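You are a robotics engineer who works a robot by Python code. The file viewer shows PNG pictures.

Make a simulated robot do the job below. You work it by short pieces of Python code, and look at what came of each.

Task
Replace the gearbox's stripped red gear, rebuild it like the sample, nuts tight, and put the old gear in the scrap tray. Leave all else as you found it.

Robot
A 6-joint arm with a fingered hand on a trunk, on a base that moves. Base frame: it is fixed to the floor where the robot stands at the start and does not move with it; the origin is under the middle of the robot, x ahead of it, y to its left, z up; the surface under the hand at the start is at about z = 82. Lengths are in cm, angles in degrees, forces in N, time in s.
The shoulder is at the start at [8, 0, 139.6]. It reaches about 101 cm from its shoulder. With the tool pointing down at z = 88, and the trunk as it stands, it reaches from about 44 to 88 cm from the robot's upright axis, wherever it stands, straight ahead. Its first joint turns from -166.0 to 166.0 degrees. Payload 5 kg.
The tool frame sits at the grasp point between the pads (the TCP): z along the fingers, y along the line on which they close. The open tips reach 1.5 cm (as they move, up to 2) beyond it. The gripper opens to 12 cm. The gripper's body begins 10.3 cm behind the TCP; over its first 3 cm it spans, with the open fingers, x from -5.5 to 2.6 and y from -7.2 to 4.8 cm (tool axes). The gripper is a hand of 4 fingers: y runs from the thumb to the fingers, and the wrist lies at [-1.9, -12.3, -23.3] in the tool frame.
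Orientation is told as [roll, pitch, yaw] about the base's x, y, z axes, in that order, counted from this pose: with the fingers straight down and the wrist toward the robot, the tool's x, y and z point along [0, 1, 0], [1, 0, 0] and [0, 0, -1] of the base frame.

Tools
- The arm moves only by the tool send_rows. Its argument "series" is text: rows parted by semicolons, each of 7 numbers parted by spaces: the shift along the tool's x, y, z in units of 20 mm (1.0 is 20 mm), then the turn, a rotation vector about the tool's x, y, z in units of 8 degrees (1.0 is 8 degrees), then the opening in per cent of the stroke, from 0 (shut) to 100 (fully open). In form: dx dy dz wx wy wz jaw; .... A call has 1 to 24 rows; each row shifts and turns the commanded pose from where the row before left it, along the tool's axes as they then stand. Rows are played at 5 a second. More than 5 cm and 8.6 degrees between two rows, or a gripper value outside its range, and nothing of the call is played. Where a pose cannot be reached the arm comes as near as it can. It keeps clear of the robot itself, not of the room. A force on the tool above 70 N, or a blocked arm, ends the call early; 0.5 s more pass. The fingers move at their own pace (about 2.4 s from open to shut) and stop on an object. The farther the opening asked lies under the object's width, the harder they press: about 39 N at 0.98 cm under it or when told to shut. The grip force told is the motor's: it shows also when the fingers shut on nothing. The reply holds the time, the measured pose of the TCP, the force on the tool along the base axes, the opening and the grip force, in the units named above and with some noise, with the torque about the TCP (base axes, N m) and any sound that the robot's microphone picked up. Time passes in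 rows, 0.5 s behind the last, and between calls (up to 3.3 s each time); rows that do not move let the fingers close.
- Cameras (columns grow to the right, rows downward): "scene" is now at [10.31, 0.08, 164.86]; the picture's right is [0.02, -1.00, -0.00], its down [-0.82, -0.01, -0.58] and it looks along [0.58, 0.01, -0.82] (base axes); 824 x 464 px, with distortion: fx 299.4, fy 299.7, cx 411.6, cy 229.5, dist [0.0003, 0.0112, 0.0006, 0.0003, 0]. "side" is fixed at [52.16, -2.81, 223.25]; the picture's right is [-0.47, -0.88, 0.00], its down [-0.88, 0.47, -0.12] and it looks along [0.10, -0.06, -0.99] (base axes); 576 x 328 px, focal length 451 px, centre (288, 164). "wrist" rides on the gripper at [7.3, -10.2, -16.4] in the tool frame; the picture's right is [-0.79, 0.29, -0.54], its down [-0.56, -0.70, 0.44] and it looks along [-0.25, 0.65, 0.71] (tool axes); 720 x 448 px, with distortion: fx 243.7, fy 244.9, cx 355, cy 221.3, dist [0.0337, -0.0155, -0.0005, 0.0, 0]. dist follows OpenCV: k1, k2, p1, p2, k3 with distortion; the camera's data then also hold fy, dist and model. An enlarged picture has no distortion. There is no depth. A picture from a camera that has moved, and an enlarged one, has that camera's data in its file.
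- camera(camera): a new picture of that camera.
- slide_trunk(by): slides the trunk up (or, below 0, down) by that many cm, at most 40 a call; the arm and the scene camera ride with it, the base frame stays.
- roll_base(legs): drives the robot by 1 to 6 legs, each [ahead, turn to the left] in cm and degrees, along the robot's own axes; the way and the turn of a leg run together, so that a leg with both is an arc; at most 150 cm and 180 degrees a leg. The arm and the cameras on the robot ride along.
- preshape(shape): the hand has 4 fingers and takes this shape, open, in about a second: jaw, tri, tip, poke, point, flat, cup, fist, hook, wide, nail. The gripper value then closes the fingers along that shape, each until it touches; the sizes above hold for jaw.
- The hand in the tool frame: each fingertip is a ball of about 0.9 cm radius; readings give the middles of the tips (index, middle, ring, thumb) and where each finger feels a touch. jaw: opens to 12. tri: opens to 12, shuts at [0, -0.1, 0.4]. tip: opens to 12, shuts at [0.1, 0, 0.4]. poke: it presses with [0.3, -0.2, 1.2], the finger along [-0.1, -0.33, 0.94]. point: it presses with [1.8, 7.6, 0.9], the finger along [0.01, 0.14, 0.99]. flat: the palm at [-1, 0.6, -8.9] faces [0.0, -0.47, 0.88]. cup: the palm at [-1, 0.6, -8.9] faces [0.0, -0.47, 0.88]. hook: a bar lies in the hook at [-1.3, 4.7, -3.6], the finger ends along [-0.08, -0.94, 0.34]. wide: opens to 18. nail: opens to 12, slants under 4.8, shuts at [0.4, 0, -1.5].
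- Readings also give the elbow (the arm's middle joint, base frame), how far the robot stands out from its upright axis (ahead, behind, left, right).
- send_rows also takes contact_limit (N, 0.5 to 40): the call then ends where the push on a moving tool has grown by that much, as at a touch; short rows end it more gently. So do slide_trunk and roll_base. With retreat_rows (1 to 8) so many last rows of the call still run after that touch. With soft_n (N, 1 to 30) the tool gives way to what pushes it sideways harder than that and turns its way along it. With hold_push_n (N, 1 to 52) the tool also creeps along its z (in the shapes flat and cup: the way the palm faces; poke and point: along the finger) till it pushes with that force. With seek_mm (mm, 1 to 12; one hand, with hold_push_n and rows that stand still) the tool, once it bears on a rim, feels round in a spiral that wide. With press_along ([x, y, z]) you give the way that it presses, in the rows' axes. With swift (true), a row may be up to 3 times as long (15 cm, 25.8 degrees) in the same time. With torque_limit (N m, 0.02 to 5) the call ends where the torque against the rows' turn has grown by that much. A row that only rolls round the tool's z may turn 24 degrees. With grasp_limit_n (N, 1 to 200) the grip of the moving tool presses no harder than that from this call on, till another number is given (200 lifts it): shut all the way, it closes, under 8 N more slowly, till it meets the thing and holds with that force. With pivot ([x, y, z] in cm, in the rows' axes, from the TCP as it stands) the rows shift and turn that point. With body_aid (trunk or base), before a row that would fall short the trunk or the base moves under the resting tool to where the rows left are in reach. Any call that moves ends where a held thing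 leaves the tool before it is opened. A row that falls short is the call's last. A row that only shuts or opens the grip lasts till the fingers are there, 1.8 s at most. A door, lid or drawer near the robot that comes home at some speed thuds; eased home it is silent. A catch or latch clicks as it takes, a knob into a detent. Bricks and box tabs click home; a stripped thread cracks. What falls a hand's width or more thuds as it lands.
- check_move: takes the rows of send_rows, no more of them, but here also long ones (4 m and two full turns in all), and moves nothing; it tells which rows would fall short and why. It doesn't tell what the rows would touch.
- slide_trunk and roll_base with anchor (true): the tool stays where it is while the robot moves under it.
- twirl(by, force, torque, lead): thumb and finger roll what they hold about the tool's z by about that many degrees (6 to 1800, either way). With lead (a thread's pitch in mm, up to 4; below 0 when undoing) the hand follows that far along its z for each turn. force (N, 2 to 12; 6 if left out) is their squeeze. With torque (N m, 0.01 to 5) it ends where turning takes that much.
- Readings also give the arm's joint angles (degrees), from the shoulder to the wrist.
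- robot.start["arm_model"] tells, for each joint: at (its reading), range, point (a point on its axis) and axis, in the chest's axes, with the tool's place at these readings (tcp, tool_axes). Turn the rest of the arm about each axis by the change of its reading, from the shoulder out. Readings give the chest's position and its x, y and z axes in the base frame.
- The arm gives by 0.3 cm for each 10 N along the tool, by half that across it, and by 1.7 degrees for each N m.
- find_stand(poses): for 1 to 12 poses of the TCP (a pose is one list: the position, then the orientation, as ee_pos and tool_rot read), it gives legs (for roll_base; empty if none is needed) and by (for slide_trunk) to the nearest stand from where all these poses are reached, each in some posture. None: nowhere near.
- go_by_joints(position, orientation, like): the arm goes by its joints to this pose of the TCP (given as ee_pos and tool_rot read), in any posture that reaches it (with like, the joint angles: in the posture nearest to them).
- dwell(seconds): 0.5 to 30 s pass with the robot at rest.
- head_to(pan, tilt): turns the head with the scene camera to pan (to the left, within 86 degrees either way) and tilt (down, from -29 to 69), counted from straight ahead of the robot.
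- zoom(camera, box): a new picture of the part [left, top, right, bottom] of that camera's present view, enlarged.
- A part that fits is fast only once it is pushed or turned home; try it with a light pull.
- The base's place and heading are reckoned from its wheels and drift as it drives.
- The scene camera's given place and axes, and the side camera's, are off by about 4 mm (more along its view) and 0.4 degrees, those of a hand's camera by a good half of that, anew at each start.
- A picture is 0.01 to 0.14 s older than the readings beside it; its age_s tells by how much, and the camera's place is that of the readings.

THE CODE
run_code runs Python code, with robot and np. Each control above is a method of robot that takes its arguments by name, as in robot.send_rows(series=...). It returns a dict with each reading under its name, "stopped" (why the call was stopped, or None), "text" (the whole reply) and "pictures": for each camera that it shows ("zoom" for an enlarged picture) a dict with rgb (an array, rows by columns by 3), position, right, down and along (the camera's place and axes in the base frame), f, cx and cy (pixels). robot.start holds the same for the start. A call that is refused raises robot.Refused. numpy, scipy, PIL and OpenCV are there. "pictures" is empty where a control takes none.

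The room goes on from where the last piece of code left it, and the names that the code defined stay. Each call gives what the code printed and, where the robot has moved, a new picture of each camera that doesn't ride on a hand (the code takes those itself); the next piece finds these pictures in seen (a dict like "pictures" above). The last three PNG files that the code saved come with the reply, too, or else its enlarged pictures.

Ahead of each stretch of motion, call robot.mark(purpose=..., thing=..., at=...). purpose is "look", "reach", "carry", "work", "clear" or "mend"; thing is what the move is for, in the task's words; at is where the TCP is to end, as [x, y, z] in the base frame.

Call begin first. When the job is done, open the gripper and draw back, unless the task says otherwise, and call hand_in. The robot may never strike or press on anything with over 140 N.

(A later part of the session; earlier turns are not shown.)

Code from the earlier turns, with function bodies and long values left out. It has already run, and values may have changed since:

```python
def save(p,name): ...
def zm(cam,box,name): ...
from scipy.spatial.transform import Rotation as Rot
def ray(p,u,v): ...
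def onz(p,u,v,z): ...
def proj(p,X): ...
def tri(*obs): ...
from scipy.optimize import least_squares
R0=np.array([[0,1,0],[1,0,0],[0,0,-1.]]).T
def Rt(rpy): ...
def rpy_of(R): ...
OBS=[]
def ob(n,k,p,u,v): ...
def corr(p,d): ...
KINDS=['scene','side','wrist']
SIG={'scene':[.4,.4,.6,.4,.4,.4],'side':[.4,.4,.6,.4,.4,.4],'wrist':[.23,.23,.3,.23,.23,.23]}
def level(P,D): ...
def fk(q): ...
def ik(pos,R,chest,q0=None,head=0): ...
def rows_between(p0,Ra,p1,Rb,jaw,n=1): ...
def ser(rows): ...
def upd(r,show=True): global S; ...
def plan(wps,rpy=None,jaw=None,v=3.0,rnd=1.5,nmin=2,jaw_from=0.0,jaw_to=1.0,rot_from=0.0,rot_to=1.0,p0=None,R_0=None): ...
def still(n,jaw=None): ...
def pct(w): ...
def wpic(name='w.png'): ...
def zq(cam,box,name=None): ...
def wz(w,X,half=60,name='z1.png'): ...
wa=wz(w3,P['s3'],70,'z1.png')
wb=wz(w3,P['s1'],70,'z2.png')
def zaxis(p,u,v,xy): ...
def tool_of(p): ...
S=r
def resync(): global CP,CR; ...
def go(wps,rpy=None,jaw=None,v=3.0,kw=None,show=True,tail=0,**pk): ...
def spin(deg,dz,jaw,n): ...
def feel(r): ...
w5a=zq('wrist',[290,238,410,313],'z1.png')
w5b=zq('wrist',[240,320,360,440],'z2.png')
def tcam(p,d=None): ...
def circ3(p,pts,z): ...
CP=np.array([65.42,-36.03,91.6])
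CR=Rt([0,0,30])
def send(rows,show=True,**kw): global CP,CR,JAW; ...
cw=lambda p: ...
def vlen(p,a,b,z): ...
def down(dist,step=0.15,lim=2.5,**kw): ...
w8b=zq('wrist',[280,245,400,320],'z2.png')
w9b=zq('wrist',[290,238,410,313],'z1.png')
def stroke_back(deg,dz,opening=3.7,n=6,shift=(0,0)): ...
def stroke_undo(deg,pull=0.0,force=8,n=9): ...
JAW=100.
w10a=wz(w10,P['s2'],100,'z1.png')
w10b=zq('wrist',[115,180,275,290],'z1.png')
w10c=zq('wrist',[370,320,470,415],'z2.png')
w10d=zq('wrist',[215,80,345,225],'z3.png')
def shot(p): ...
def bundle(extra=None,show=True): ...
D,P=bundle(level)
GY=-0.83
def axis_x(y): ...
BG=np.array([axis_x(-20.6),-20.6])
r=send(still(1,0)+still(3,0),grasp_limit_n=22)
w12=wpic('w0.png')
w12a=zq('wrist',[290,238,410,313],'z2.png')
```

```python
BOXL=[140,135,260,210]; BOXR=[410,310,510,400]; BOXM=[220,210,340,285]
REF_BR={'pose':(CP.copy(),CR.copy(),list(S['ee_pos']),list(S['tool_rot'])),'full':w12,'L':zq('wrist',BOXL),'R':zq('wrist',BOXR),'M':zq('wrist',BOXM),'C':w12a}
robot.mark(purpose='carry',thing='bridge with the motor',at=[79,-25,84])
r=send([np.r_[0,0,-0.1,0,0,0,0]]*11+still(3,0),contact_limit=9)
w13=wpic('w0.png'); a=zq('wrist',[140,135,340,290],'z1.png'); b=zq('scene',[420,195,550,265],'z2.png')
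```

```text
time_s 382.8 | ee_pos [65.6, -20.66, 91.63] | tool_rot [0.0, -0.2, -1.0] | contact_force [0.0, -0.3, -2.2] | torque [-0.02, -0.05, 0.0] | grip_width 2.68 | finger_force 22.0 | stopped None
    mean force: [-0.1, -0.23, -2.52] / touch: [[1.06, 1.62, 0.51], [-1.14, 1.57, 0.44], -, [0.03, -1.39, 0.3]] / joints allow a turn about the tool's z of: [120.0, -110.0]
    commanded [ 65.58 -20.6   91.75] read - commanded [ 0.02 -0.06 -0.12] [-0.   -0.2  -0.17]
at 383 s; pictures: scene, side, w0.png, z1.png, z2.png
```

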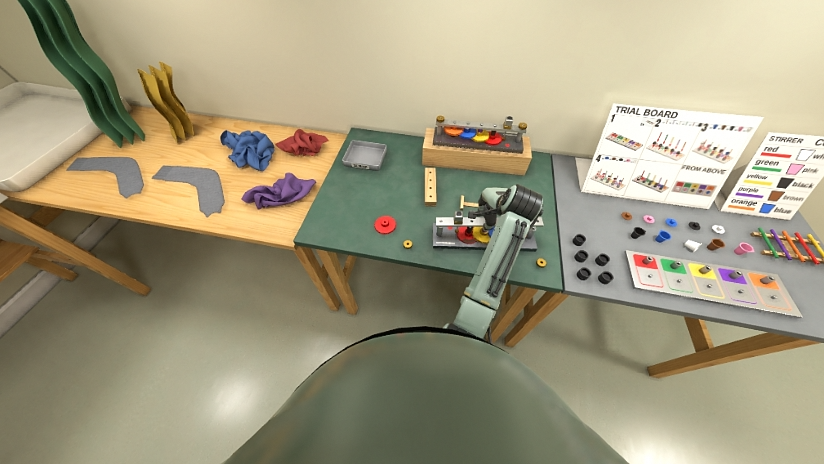

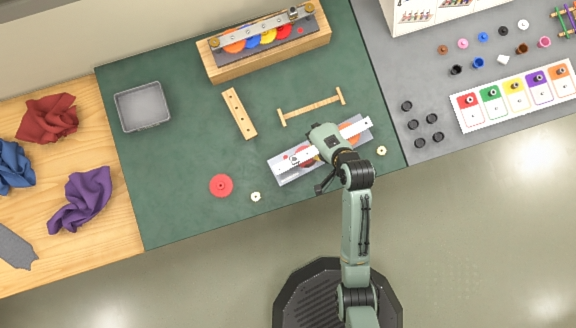

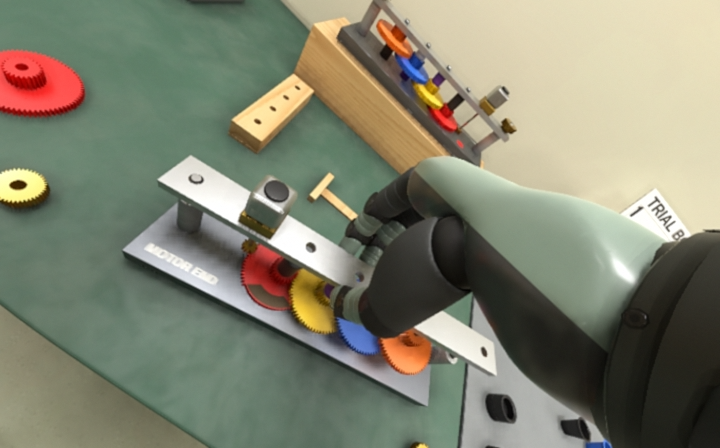

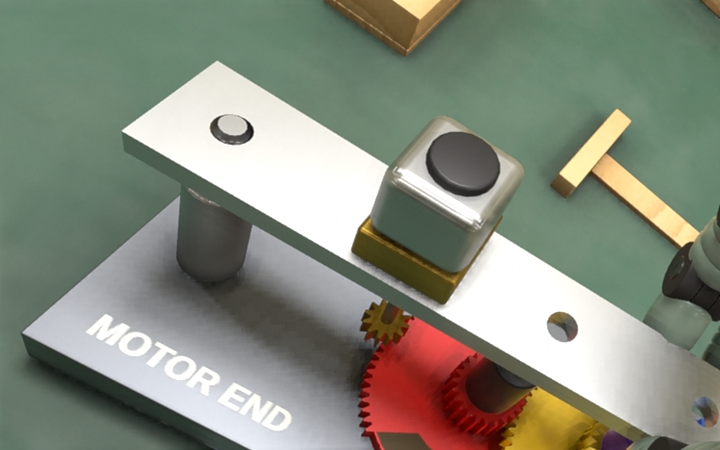

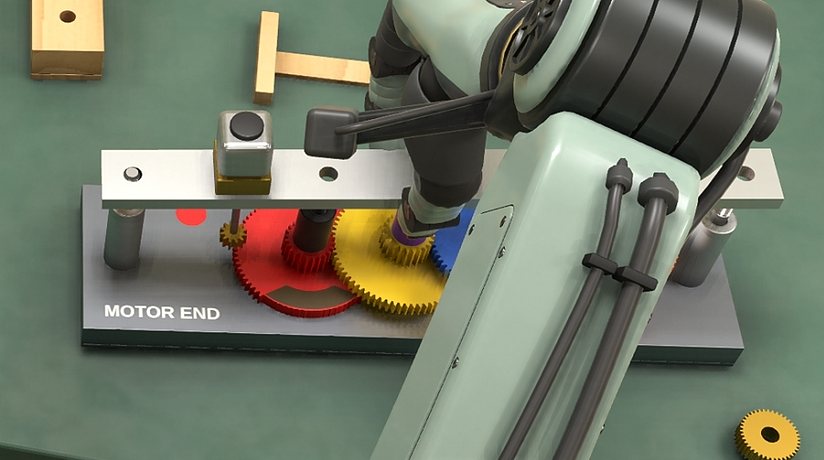

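```python
RL=(P['rLbl']+P['rLfr'])/2; RR=(P['rRbr']+P['rRfr'])/2; RC=(RL+RR)/2; ru=(RL-RR)[:2]; ru/=np.linalg.norm(ru); RY=np.degrees(np.arctan2(-ru[0],ru[1])); print(RL,RR,RC,RY)
BP=RC[:2]+ru*0.6
r=go([[*BG,94.5],[*BP,94.5],[*BP,90.2]],[0,0,RY],v=1.6,rnd=2.5,rot_from=0.25,rot_to=0.85,tail=3)
w14=wpic('w0.png'); a=zq('wrist',[140,135,340,290],'z1.png'); b=zq('scene',[425,180,545,260],'z2.png')
```

```text
[ 80.37 -15.76  83.19] [ 77.75 -36.07  83.18] [ 79.06 -25.91  83.18] -7.352131838880444
time_s 387.3 | ee_pos [79.09, -25.32, 90.16] | tool_rot [0.0, 0.0, -7.5] | contact_force [-0.7, 0.9, -2.4] | torque [0.0, 0.0, -0.01] | grip_width 2.53 | finger_force 22.5 | stopped None
    mean force: [-0.01, -0.18, -2.64] / touch: [[1.02, 1.62, 0.45], [-1.13, 1.74, 0.34], -, [-0.02, -1.36, 0.34]] / joints allow a turn about the tool's z of: [80.0, -40.0]
    commanded [ 79.13 -25.32  90.2 ] read - commanded [-0.04 -0.   -0.04] [ 0.    0.   -0.15]
at 387 s; pictures: scene, side, w0.png, z1.png, z2.png
```

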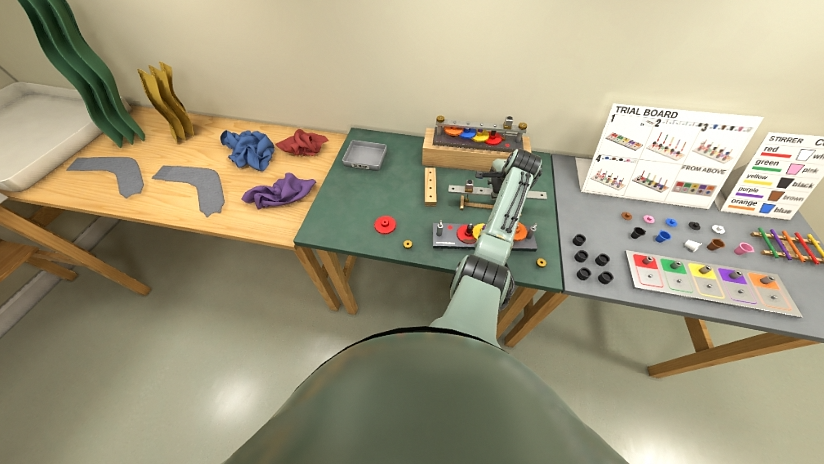

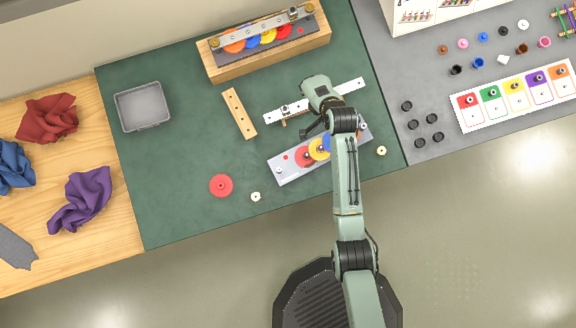

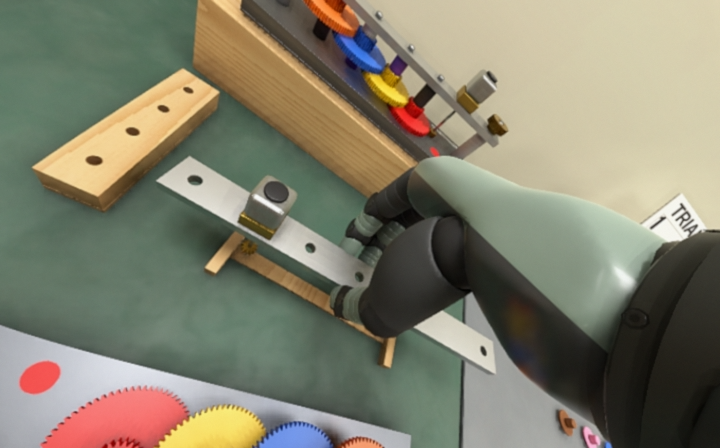

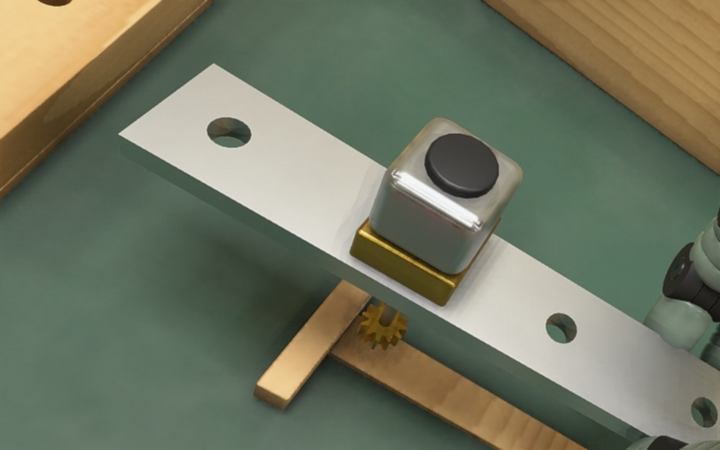

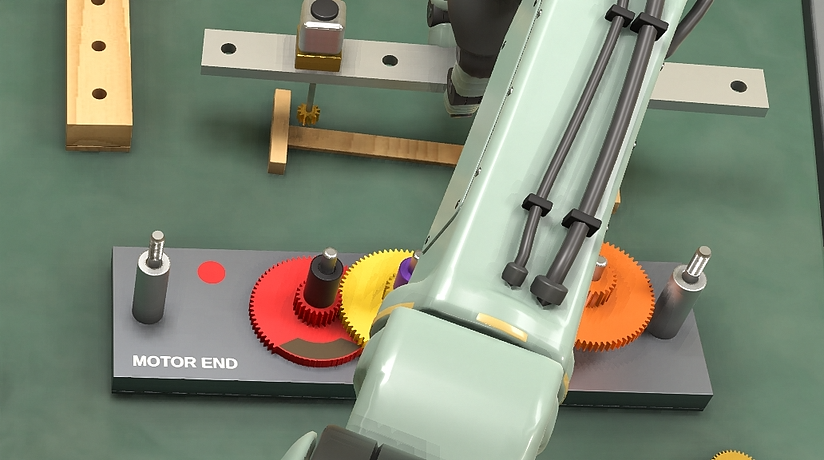

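```python
r=down(6.0,0.27,2.0)
w15=wpic('w0.png'); a=zq('wrist',[140,135,340,290],'z1.png'); b=zq('scene',[425,180,545,260],'z2.png')
```

```text
time_s 390.8 | ee_pos [79.05, -25.46, 86.94] | tool_rot [0.3, -0.1, -7.5] | contact_force [0.6, 1.6, -1.1] | torque [0.08, 0.01, 0.03] | grip_width 2.51 | finger_force 22.0 | stopped stopped in row 15: the force on the tool changed by as much as was asked; the commanded pose now lies on the row's line, as far along as the tool got
    touch: [[1.13, 1.68, 0.38], [-1.2, 1.57, 0.42], -, [0.08, -1.4, 0.27]] / joints allow a turn about the tool's z of: [70.0, -30.0] / stopped in row 15: the force on the tool changed by as much as was asked; the commanded pose now lies on the row's line, as far along as the tool got
    commanded [ 79.13 -25.32  86.94] read - commanded [-0.08 -0.14  0.  ] [ 0.28 -0.14 -0.15]
at 391 s; pictures: scene, side, w0.png, z1.png, z2.png
```

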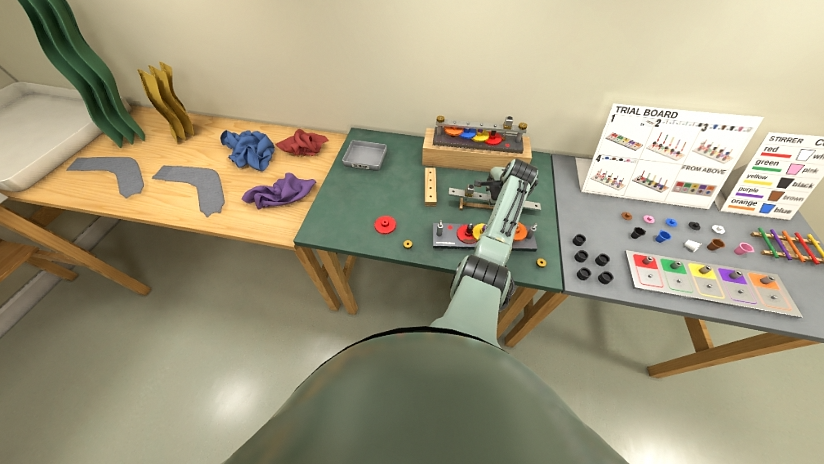

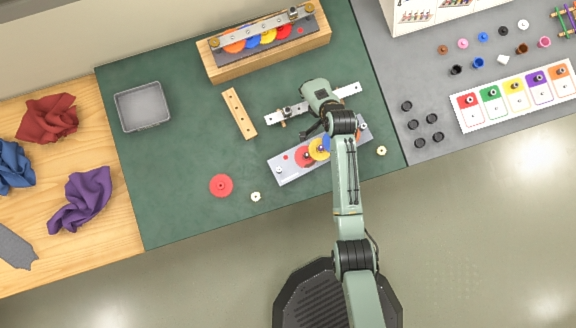

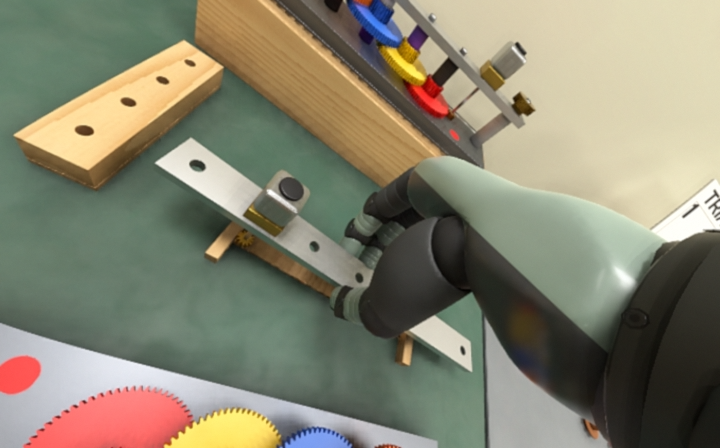

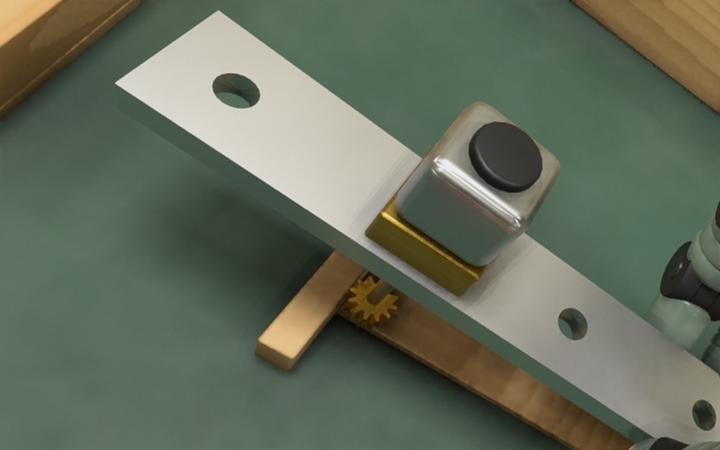

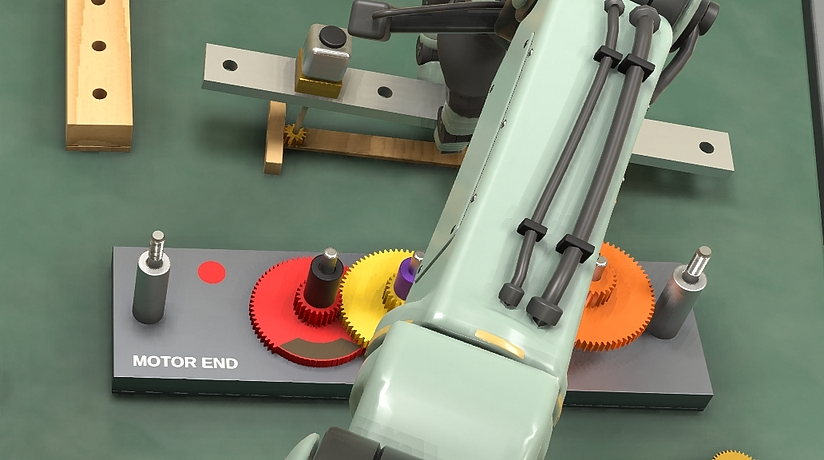

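```python
aR=zq('wrist',[400,300,500,390],'z1.png'); aL=a
def tc(p): return tcam(p,D['wrist'])
def pnp(obs,R_init,t_init,camf=tc):
    """obs: (picture,u,v,model point); returns pose of the model in the frame of camf"""
    rs=[ray(camf(p),u,v) for p,u,v,X in obs]; Xs=np.array([o[3] for o in obs],float)
    def f(x):
        Y=Xs@(Rot.from_rotvec(x[:3]).as_matrix()@R_init).T+x[3:]
        return np.ravel([np.cross(y-o,d) for y,(o,d) in zip(Y,rs)])
    s=least_squares(f,np.r_[0,0,0,t_init])
    return Rot.from_rotvec(s.x[:3]).as_matrix()@R_init,s.x[3:],np.linalg.norm(s.fun.reshape(-1,3),axis=1)
save(REF_BR['R'],'z2.png'); save(REF_BR['L'],'z3.png')
```

```text
at 391 s; pictures: z1.png, z2.png, z3.png
```

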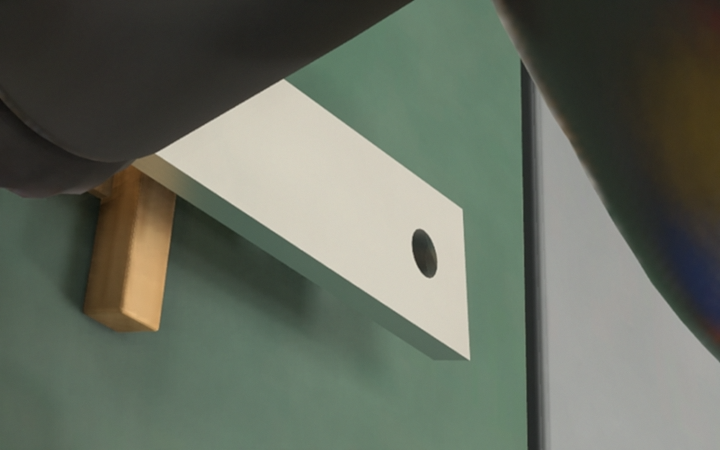

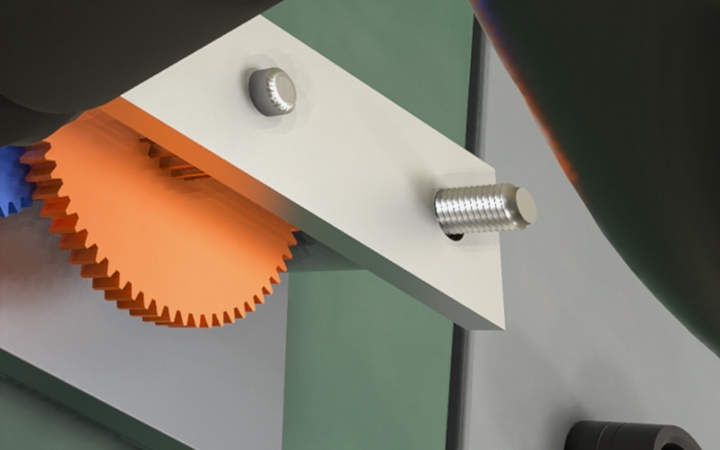

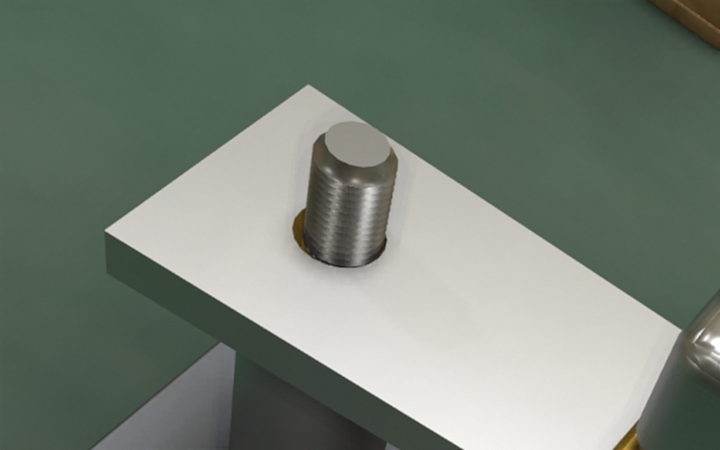

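```python
# bridge model: origin mid top face, y toward the motor end, x away from the robot, z up
BL=16.0;BW=1.5
M_LF=(-BW,BL,0);M_LB=(BW,BL,0);M_RF=(-BW,-BL,0);M_RB=(BW,-BL,0);M_hL=(0,14.5,0);M_hR=(0,-14.5,0);M_h1=(0,5.13,0);M_h2=(0,0.33,0)
Rb0=R0.T.copy()
Rs,ts,e=pnp([(REF_BR['L'],105,231,M_LF),(REF_BR['L'],308,84,M_LB),(REF_BR['R'],505,329,M_RF),(REF_BR['R'],495,168,M_RB),(REF_BR['L'],340,234,M_hL),(REF_BR['C'],135,54,M_h1),(REF_BR['C'],423,231,M_h2)],Rb0,[-1,0,0])
print('seated',ts,Rot.from_matrix(R0@Rs).as_euler('xyz',degrees=True),e)
# gearbox frame in the tool frame at that moment
Rg,tg,e=pnp([(REF_BR['L'],357,145,P['studL']),(REF_BR['R'],526,207,P['studR']),(REF_BR['R'],285,91,P['s4']),(REF_BR['C'],149,36,P['s1']),(REF_BR['C'],437,218,P['s2']),(REF_BR['full'],120,240,P['baseFL']),(REF_BR['full'],444,407,P['baseFR'])],R0.T,-R0.T@[65.5,-20.6,89.5])
print('tool pose by landmarks',-Rg.T@tg,rpy_of(Rg.T),e); print('bridge seated in base',Rg.T@(ts-tg),Rot.from_matrix(Rg.T@Rs).as_euler('xyz',degrees=True))
BR_SEAT=(Rg.T@(ts-tg),Rg.T@Rs)
Rn,tn,e=pnp([(aL,115,83,M_LF),(aL,219,11,M_LB),(aR,470,360,M_RF),(aR,463,209,M_RB),(aL,236,90,M_hL),(aR,424.5,253.5,M_hR),(aL,572,324,M_h1),(aL,704,415,M_h2)],Rb0,[-1,0,0])
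print('now',tn,Rot.from_matrix(R0@Rn).as_euler('xyz',degrees=True),e)
Tp=np.array(S['ee_pos']);TR=Rt(S['tool_rot'])
W=lambda X: Tp+TR@(Rn@np.array(X)+tn)
print('pinion bottom',W([0,9.3,-5.5]),'R end bottom',W([0,-16,-.8]),'under R block',W([0,-10.6,-.8]))
```

```text
seated [-1.    0.01 -0.03] [ 0.27 -0.02  0.47] [0.01 0.02 0.02 0.01 0.02 0.01 0.06]
tool pose by landmarks [ 65.51 -20.57  89.46] [-0.07  0.6  -1.24] [0.02 0.04 0.03 0.03 0.06 0.06 0.02]
bridge seated in base [ 65.5  -21.57  89.5 ] [ 0.2   0.58 -0.78]
now [-1.02  0.02  0.19] [6.04 0.96 1.59] [0.01 0.02 0.01 0.01 0.02 0.01 0.01 0.01]
pinion bottom [ 79.89 -16.67  82.31] R end bottom [ 77.27 -42.2   84.19] under R block [ 77.83 -36.86  84.78]
at 391 s; pictures: none, as the robot has not moved
```

```python
def pivot_rows(piv,axis,deg,n,jaw=None):
    rows=[];p,R=CP.copy(),CR.copy()
    for i in range(1,n+1):
        Q=Rot.from_rotvec(np.array(axis)/np.linalg.norm(axis)*np.radians(deg*i/n)).as_matrix()
        pn=piv+Q@(CP-piv);Rn_=Q@CR
        rows.append(np.r_[R.T@(pn-p)/2,np.degrees(Rot.from_matrix(R.T@Rn_).as_rotvec())/8,JAW if jaw is None else jaw]);p,R=pn,Rn_
    return rows
piv=W([0,8.7,-5.5]); ax=TR@Rn@[1,0,0]
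r=send(pivot_rows(piv,ax,5.2,10)+still(3),contact_limit=2.5)
w16=wpic('w0.png'); aL=zq('wrist',[140,125,340,290],'z1.png'); aR=zq('wrist',[380,290,490,390],'z2.png')
```

```text
time_s 393.5 | ee_pos [78.97, -25.87, 86.2] | tool_rot [5.1, -0.1, -7.7] | contact_force [0.4, -0.1, -2.1] | torque [0.05, -0.01, 0.0] | grip_width 2.51 | finger_force 21.8 | stopped None
    mean force: [0.17, 0.24, -1.7] / touch: [[1.04, 1.68, 0.34], [-1.19, 1.64, 0.54], -, [-0.03, -1.42, 0.24]] / joints allow a turn about the tool's z of: [70.0, -20.0]
    commanded [ 79.08 -25.71  86.19] read - commanded [-0.11 -0.16  0.01] [-0.13 -0.22 -0.27]
at 394 s; pictures: scene, side, w0.png, z1.png, z2.png
```

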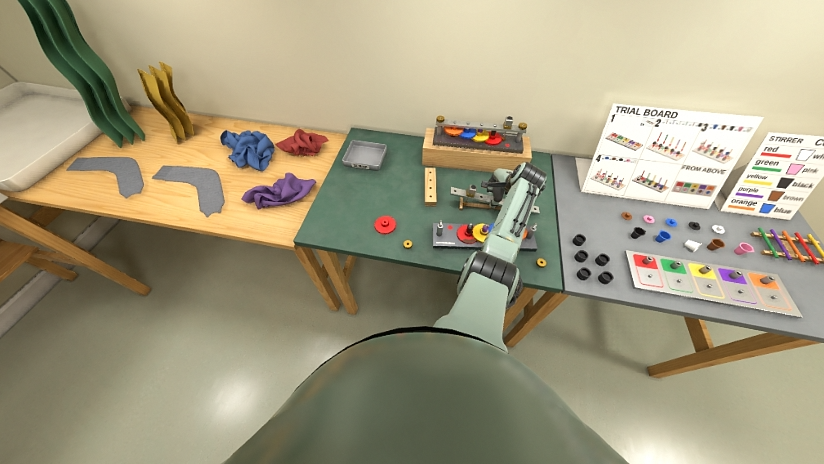

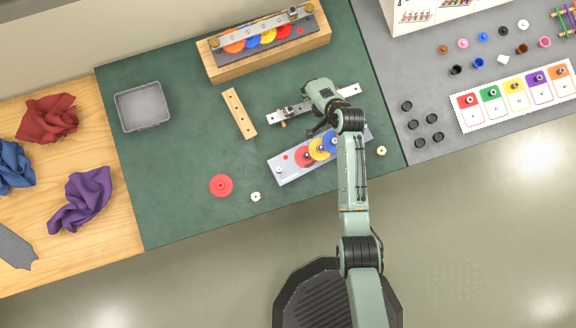

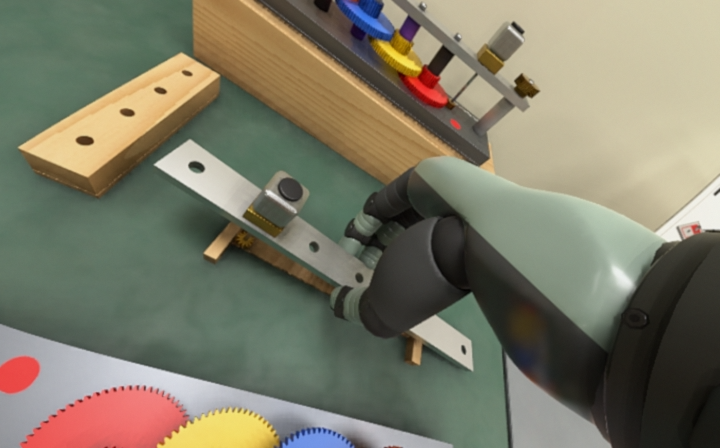

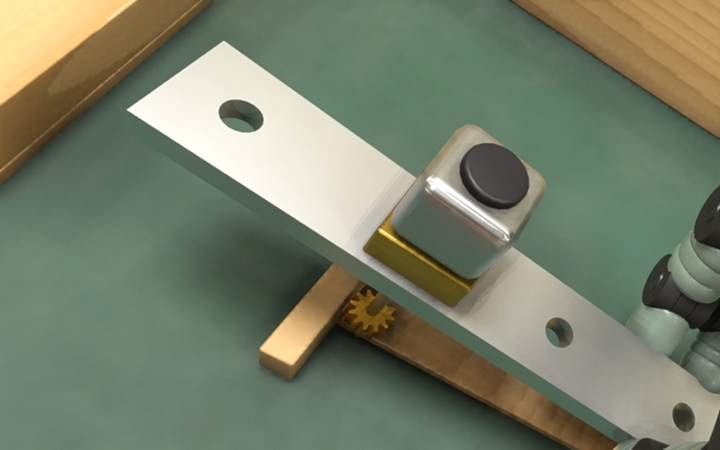

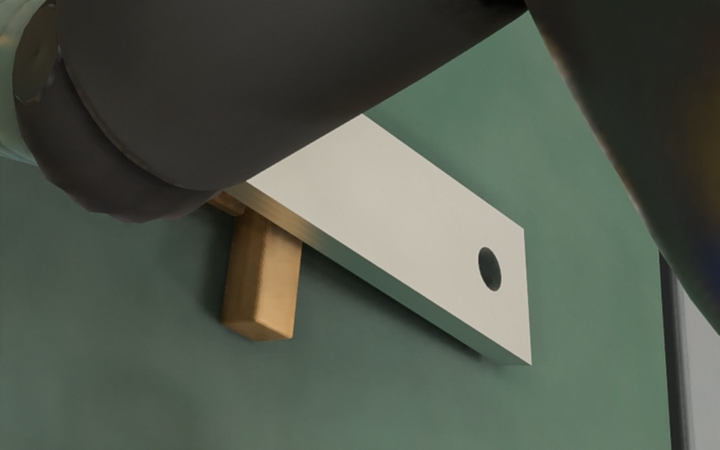

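```python
d=CR.T@np.array([0,0,-0.06])/2
r=send([np.r_[d,0,0,0,0]]*3+still(4,0))
Rn,tn,e=pnp([(aL,127,109,M_LF),(aL,224,41,M_LB),(aR,532,364,M_RF),(aR,524,230,M_RB),(aL,241,116,M_hL),(aR,489.5,269,M_hR),(aL,559,332.5,M_h1),(aL,683.5,416.5,M_h2)],Rb0,[-1,0,0])
Tp=np.array(S['ee_pos']);TR=Rt(S['tool_rot'])
print('now',tn,Rot.from_matrix(TR@Rn).as_euler('xyz',degrees=True),e)
print('pinion bottom',W([0,8.7,-5.5]),'R end bottom',W([0,-16,-.8]),'under R block',W([0,-10.2,-.8]))
```

```text
time_s 395.1 | ee_pos [79.05, -25.8, 86.18] | tool_rot [5.1, -0.2, -7.7] | contact_force [0.5, -0.5, 0.4] | torque [0.08, 0.04, 0.03] | grip_width 2.51 | finger_force 21.8 | stopped None
    mean force: [-0.04, 0.14, -0.33] / touch: [[1.03, 1.64, 0.3], [-1.27, 1.61, 0.52], -, [0.0, -1.37, 0.27]] / joints allow a turn about the tool's z of: [70.0, -20.0]
    commanded [ 79.08 -25.71  86.01] read - commanded [-0.03 -0.09  0.17] [-0.14 -0.32 -0.27]
now [-1.03  0.03  0.18] [10.78  1.2  -5.63] [0.01 0.   0.03 0.03 0.01 0.01 0.01 0.01]
pinion bottom [ 79.8  -17.26  82.14] R end bottom [ 77.34 -42.29  82.13] under R block [ 77.92 -36.62  83.22]
at 395 s; pictures: scene, side
```

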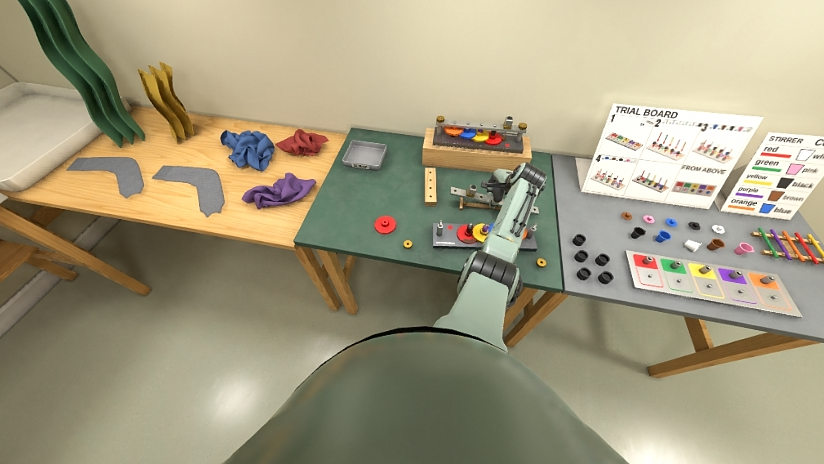

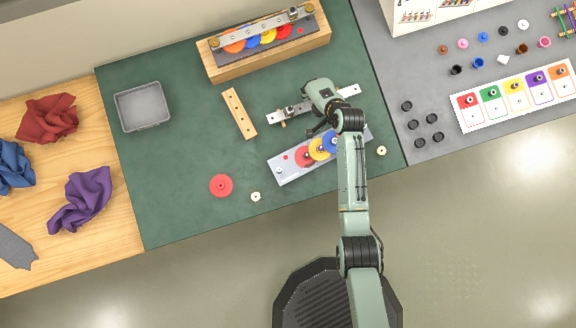

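```python
robot.mark(purpose='clear',thing='bridge with the motor',at=[79,-25.7,92])
r=send([np.r_[np.zeros(6),pct(w)] for w in (3.0,3.4,3.9)]+still(2,pct(3.9))); print(r['fingertips'])
w17=wpic('w0.png'); aL=zq('wrist',[140,125,340,290],'z1.png'); aR=zq('wrist',[380,290,490,390],'z2.png')
```

```text
time_s 397.0 | ee_pos [79.04, -25.81, 86.17] | tool_rot [5.0, -0.2, -7.7] | contact_force [-0.7, 0.6, -0.1] | torque [0.0, -0.02, 0.01] | grip_width 3.73 | finger_force 0.1 | stopped None
    mean force: [-0.23, -0.21, 0.29] / joints allow a turn about the tool's z of: [70.0, -20.0]
    commanded [ 79.08 -25.71  86.01] read - commanded [-0.04 -0.1   0.16] [-0.24 -0.3  -0.27]
[[1.18, 2.74, 0.5], [-1.13, 2.91, 0.57], [-3.33, -0.88, -6.56], [0.03, -2.9, 0.37]]
at 397 s; pictures: scene, side, w0.png, z1.png, z2.png
```

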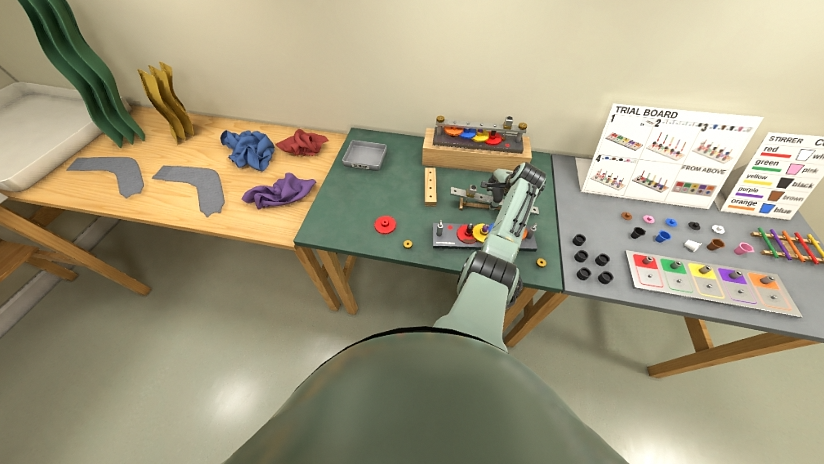

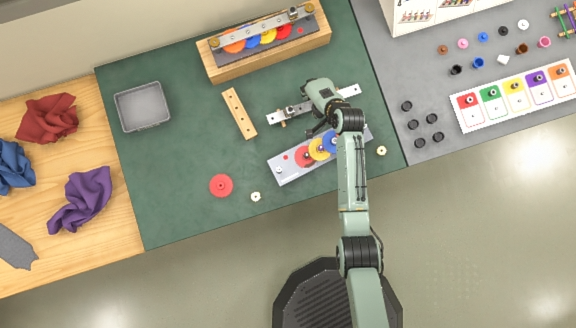

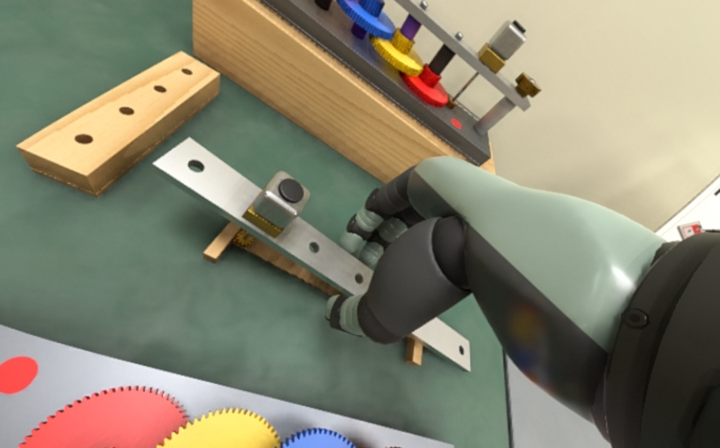

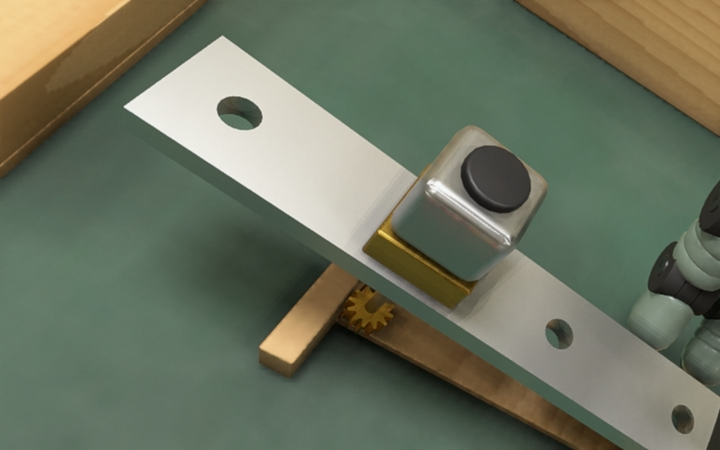

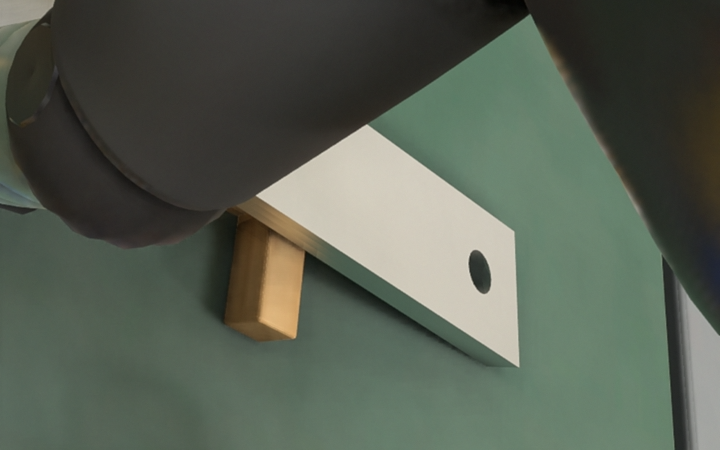

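```python
Rn,tn,e=pnp([(aL,124,107,M_LF),(aL,223,36,M_LB),(aR,520,367,M_RF),(aR,515,231,M_RB),(aL,239.5,113,M_hL),(aR,480,272,M_hR),(aL,559,334,M_h1),(aL,682.5,419.5,M_h2)],Rb0,[-1,0,0])
Tp=(np.array(S['ee_pos'])+CP)/2;TR=Rt(S['tool_rot']); BR_PARK=(Tp+TR@tn,TR@Rn); print(BR_PARK[0],Rot.from_matrix(BR_PARK[1]).as_euler('xyz',degrees=True),e)
SH={i:np.array([axis_x(y),y]) for i,y in zip((1,2,3,4),(-16.42,-21.22,-26.02,-30.82))}
robot.mark(purpose='reach',thing='orange gear',at=[*SH[4],88.95])
up=CP-CR[:,2]*7
r=go([up,[*SH[4],95.5],[*SH[4],93.0]],[0,0,GY],pct(4.2),v=2.5,rnd=3,rot_from=0.2,rot_to=0.9,tail=2)
w18=wpic('w0.png'); a=zq('wrist',[230,190,410,320],'z1.png'); b=zq('scene',[425,195,545,265],'z2.png')
```

```text
[ 78.87 -26.75  85.81] [11.59 -0.27 -5.8 ] [0.01 0.01 0.01 0.01 0.02 0.01 0.01 0.01]
time_s 400.3 | ee_pos [65.25, -30.85, 93.0] | tool_rot [0.0, -0.2, -1.1] | contact_force [-0.6, -1.0, -0.3] | torque [-0.02, 0.01, 0.0] | grip_width 4.04 | finger_force 0.0 | stopped None
    mean force: [-0.16, -0.32, -0.6] / joints allow a turn about the tool's z of: [150.0, -80.0]
    commanded [ 65.44 -30.82  93.  ] read - commanded [-0.19 -0.03  0.  ] [-0.   -0.2  -0.27]
at 400 s; pictures: scene, side, w0.png, z1.png, z2.png
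```

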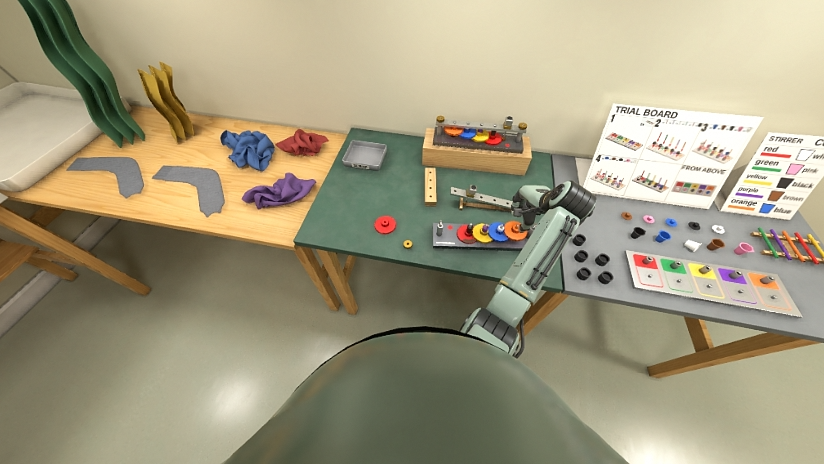

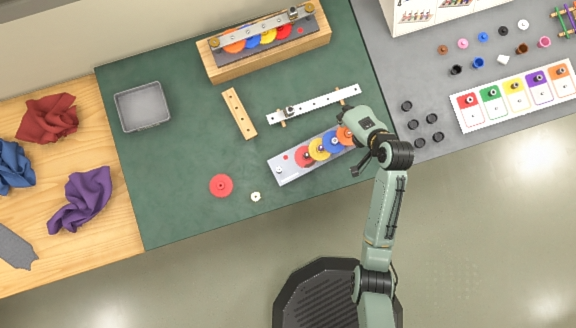

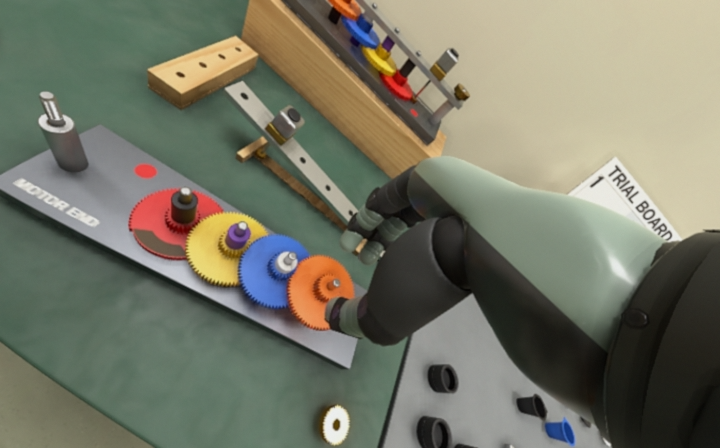

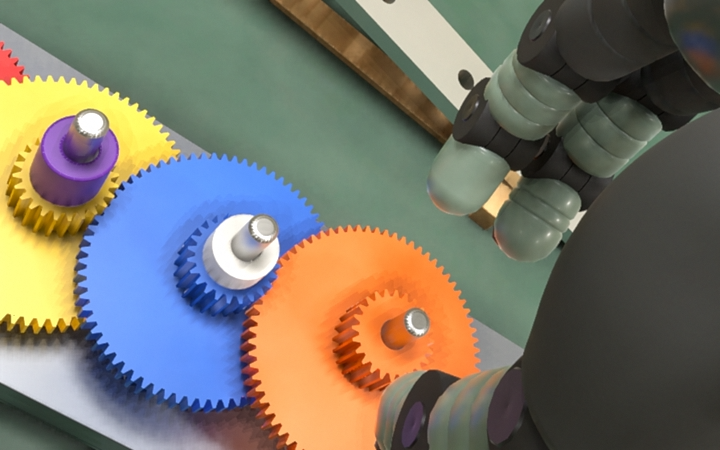

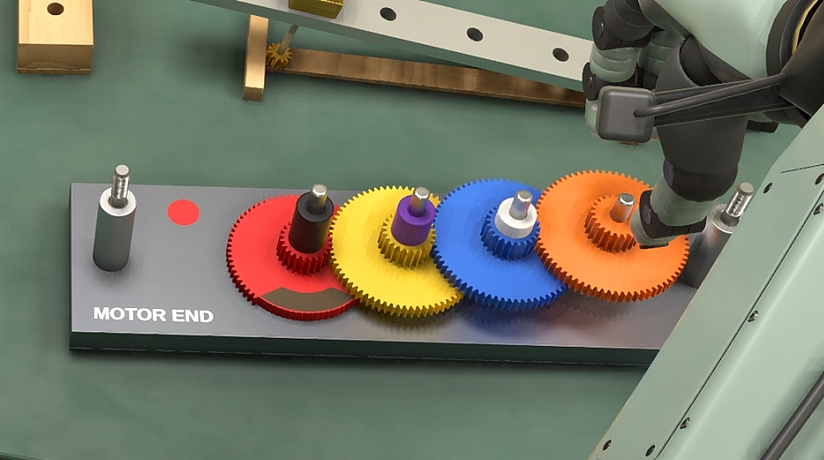

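```python
def locate(obs,show=True):
    """tool pose in the map from landmarks (picture,u,v,name), with the readings as a weak prior"""
    tp,tR=tool_of(obs[0][0]); tp=(tp+np.array(S['ee_pos']))/2
    rs=[ray(tc(p),u,v) for p,u,v,n in obs]; Xs=[P[n] if isinstance(n,str) else np.array(n) for p,u,v,n in obs]
    def f(x):
        R=Rot.from_rotvec(np.radians(x[3:])).as_matrix()@tR;t=tp+x[:3]
        return np.r_[np.ravel([np.cross(R.T@(X-t)-o,d) for X,(o,d) in zip(Xs,rs)])/0.025,x[:3]/0.12,x[3:]/0.15]
    s=least_squares(f,np.zeros(6));x=s.x
    R=Rot.from_rotvec(np.radians(x[3:])).as_matrix()@tR;t=tp+x[:3]
    if show: print('located',t,rpy_of(R),'minus commanded',t-CP,'res',np.linalg.norm(s.fun[:-6].reshape(-1,3),axis=1)*0.025)
    return t,R
def wcam(p,t,R):
    q=tc(p); q=dict(q); q['position']=t+R@q['position']
    for k in ('right','down','along'): q[k]=R@q[k]
    return q
a1=zq('wrist',[110,170,230,265],'z1.png')
t,R=locate([(a,92,123,'s2'),(a,264,228,'s3'),(a,417.5,322,'s4')])
c=wcam(a,t,R)
print('orange top',zaxis(c,395,333,P['s4'][:2]),'white top',zaxis(c,247,245,P['s3'][:2]),'purple top',zaxis(c,80,146,P['s2'][:2]))
print('sleeve dia',np.linalg.norm(onz(c,215,245,88.6)-onz(c,279.5,245,88.6)))
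cs_=corr(b,D['scene'])
for n,uv,X in [('black top',(314.5,208),'s1'),('purple top',(416,210),'s2'),('white top',(517,214),'s3'),('orange top',(617,215),'s4')]: print(n,zaxis(cs_,*uv,P[X][:2]))
for n,uv,X in [('red disc',(303,252),'s1'),('yellow disc',(404,246.5),'s2'),('blue disc',(508,240),'s3'),('orange disc',(612.5,233),'s4')]: print(n,zaxis(cs_,*uv,P[X][:2]))
```

```text
located [ 65.27 -30.69  93.11] [ 0.04 -0.21 -0.95] minus commanded [-0.16  0.13  0.11] res [0.   0.01 0.01]
orange top [ 65.44 -30.81  88.66] white top [ 65.48 -26.04  88.68] purple top [ 65.56 -21.22  88.58]
sleeve dia 1.7516079041842019
black top [ 65.62 -16.46  88.56]
purple top [ 65.55 -21.27  88.65]
white top [ 65.46 -26.07  88.59]
orange top [ 65.45 -30.78  88.67]
red disc [ 65.61 -16.48  84.85]
yellow disc [ 65.54 -21.29  85.59]
blue disc [ 65.43 -26.14  86.47]
orange disc [ 65.37 -30.94  87.31]
at 400 s; pictures: z1.png
```

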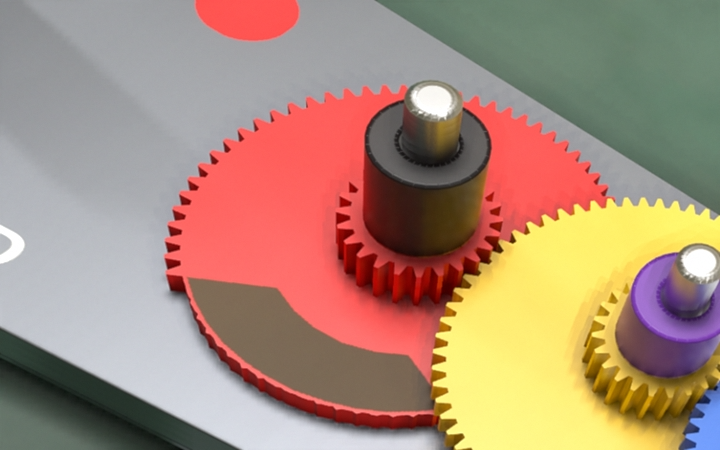

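```python
OFF=t-CP
ZD={4:87.4,3:86.5,2:85.6,1:84.7}
def gpose(xy,zdisc,R):
    return np.r_[xy,zdisc+1.52]-R@np.array([-0.05,0.16,0])
tgt=gpose(P['s4'][:2],ZD[4],Rt([0,0,GY]))-OFF*0.7
r=go([tgt],[0,0,GY],pct(3.8),v=1.2,tail=3); print(r['fingertips'])
w19=wpic('w0.png'); BOXC=[290,238,410,313]; a=zq('wrist',BOXC,'z1.png')
```

```text
time_s 402.2 | ee_pos [65.2, -30.92, 88.9] | tool_rot [0.0, -0.2, -1.1] | contact_force [-0.2, 0.3, 1.0] | torque [-0.01, 0.03, 0.0] | grip_width 3.75 | finger_force 0.1 | stopped None
    mean force: [-0.23, 0.2, 1.3] / touch: [-, [-1.68, 2.5, 1.5], -, [0.14, -3.36, 1.52]] / joints allow a turn about the tool's z of: [140.0, -70.0]
    commanded [ 65.38 -30.87  88.85] read - commanded [-0.18 -0.05  0.05] [-0.   -0.2  -0.27]
[[1.28, 2.85, 0.5], [-1.16, 2.82, 0.53], [-3.33, -0.88, -6.56], [-0.02, -2.9, 0.41]]
at 402 s; pictures: scene, side, w0.png, z1.png
```

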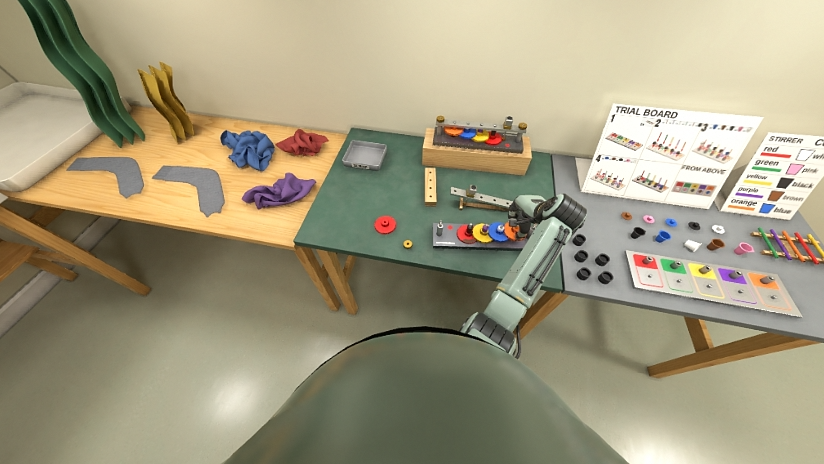

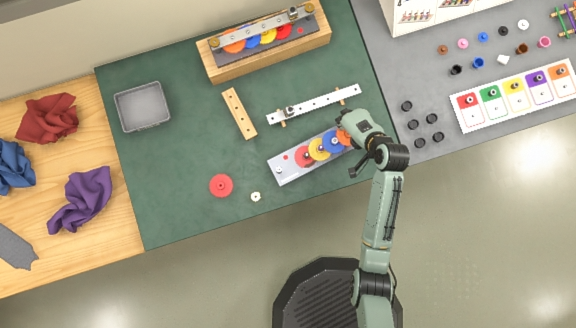

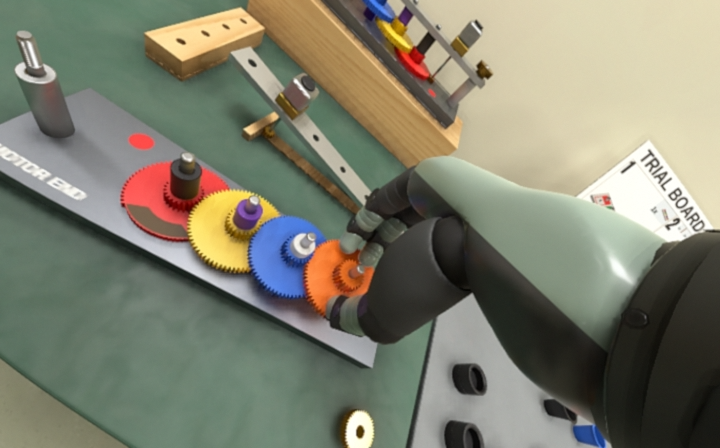

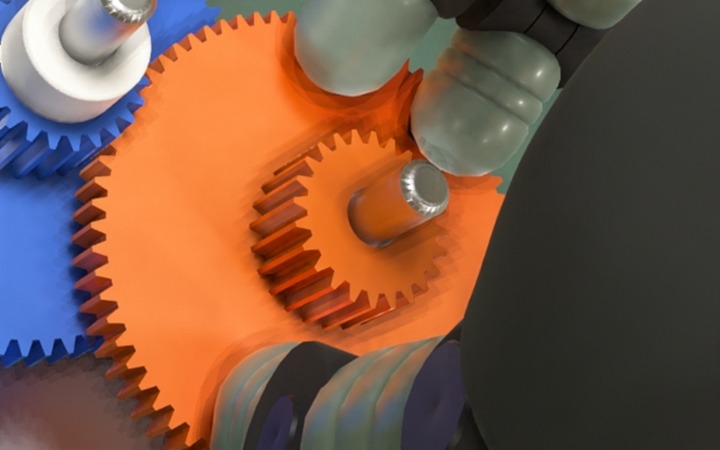

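```python
print(onz(tc(a),374,218,0.26),onz(tc(a),427,186,-1.02))
r=send(still(1,0)+still(4,0),grasp_limit_n=14); print(r['fingertips'])
w19=wpic('w0.png'); a=zq('wrist',BOXC,'z1.png')
```

```text
[-0.04  0.02  0.26] [-0.04  0.09 -1.02]
time_s 403.7 | ee_pos [65.21, -30.93, 88.92] | tool_rot [0.0, -0.3, -1.1] | contact_force [-0.3, 0.0, 2.3] | torque [-0.01, 0.05, 0.03] | grip_width 1.27 | finger_force 13.9 | stopped None
    mean force: [0.14, -0.11, 2.41] / touch: [[0.71, 1.12, 0.45], [-0.66, 0.99, 0.46], -, [0.04, -1.2, 0.51]] / joints allow a turn about the tool's z of: [140.0, -70.0]
    commanded [ 65.38 -30.87  88.85] read - commanded [-0.17 -0.06  0.07] [-0.01 -0.3  -0.27]
[[1.13, 1.53, 0.46], [-1.12, 1.51, 0.48], [-3.32, -0.78, -6.73], [-0.03, -1.69, 0.43]]
at 404 s; pictures: scene, side, w0.png, z1.png
```

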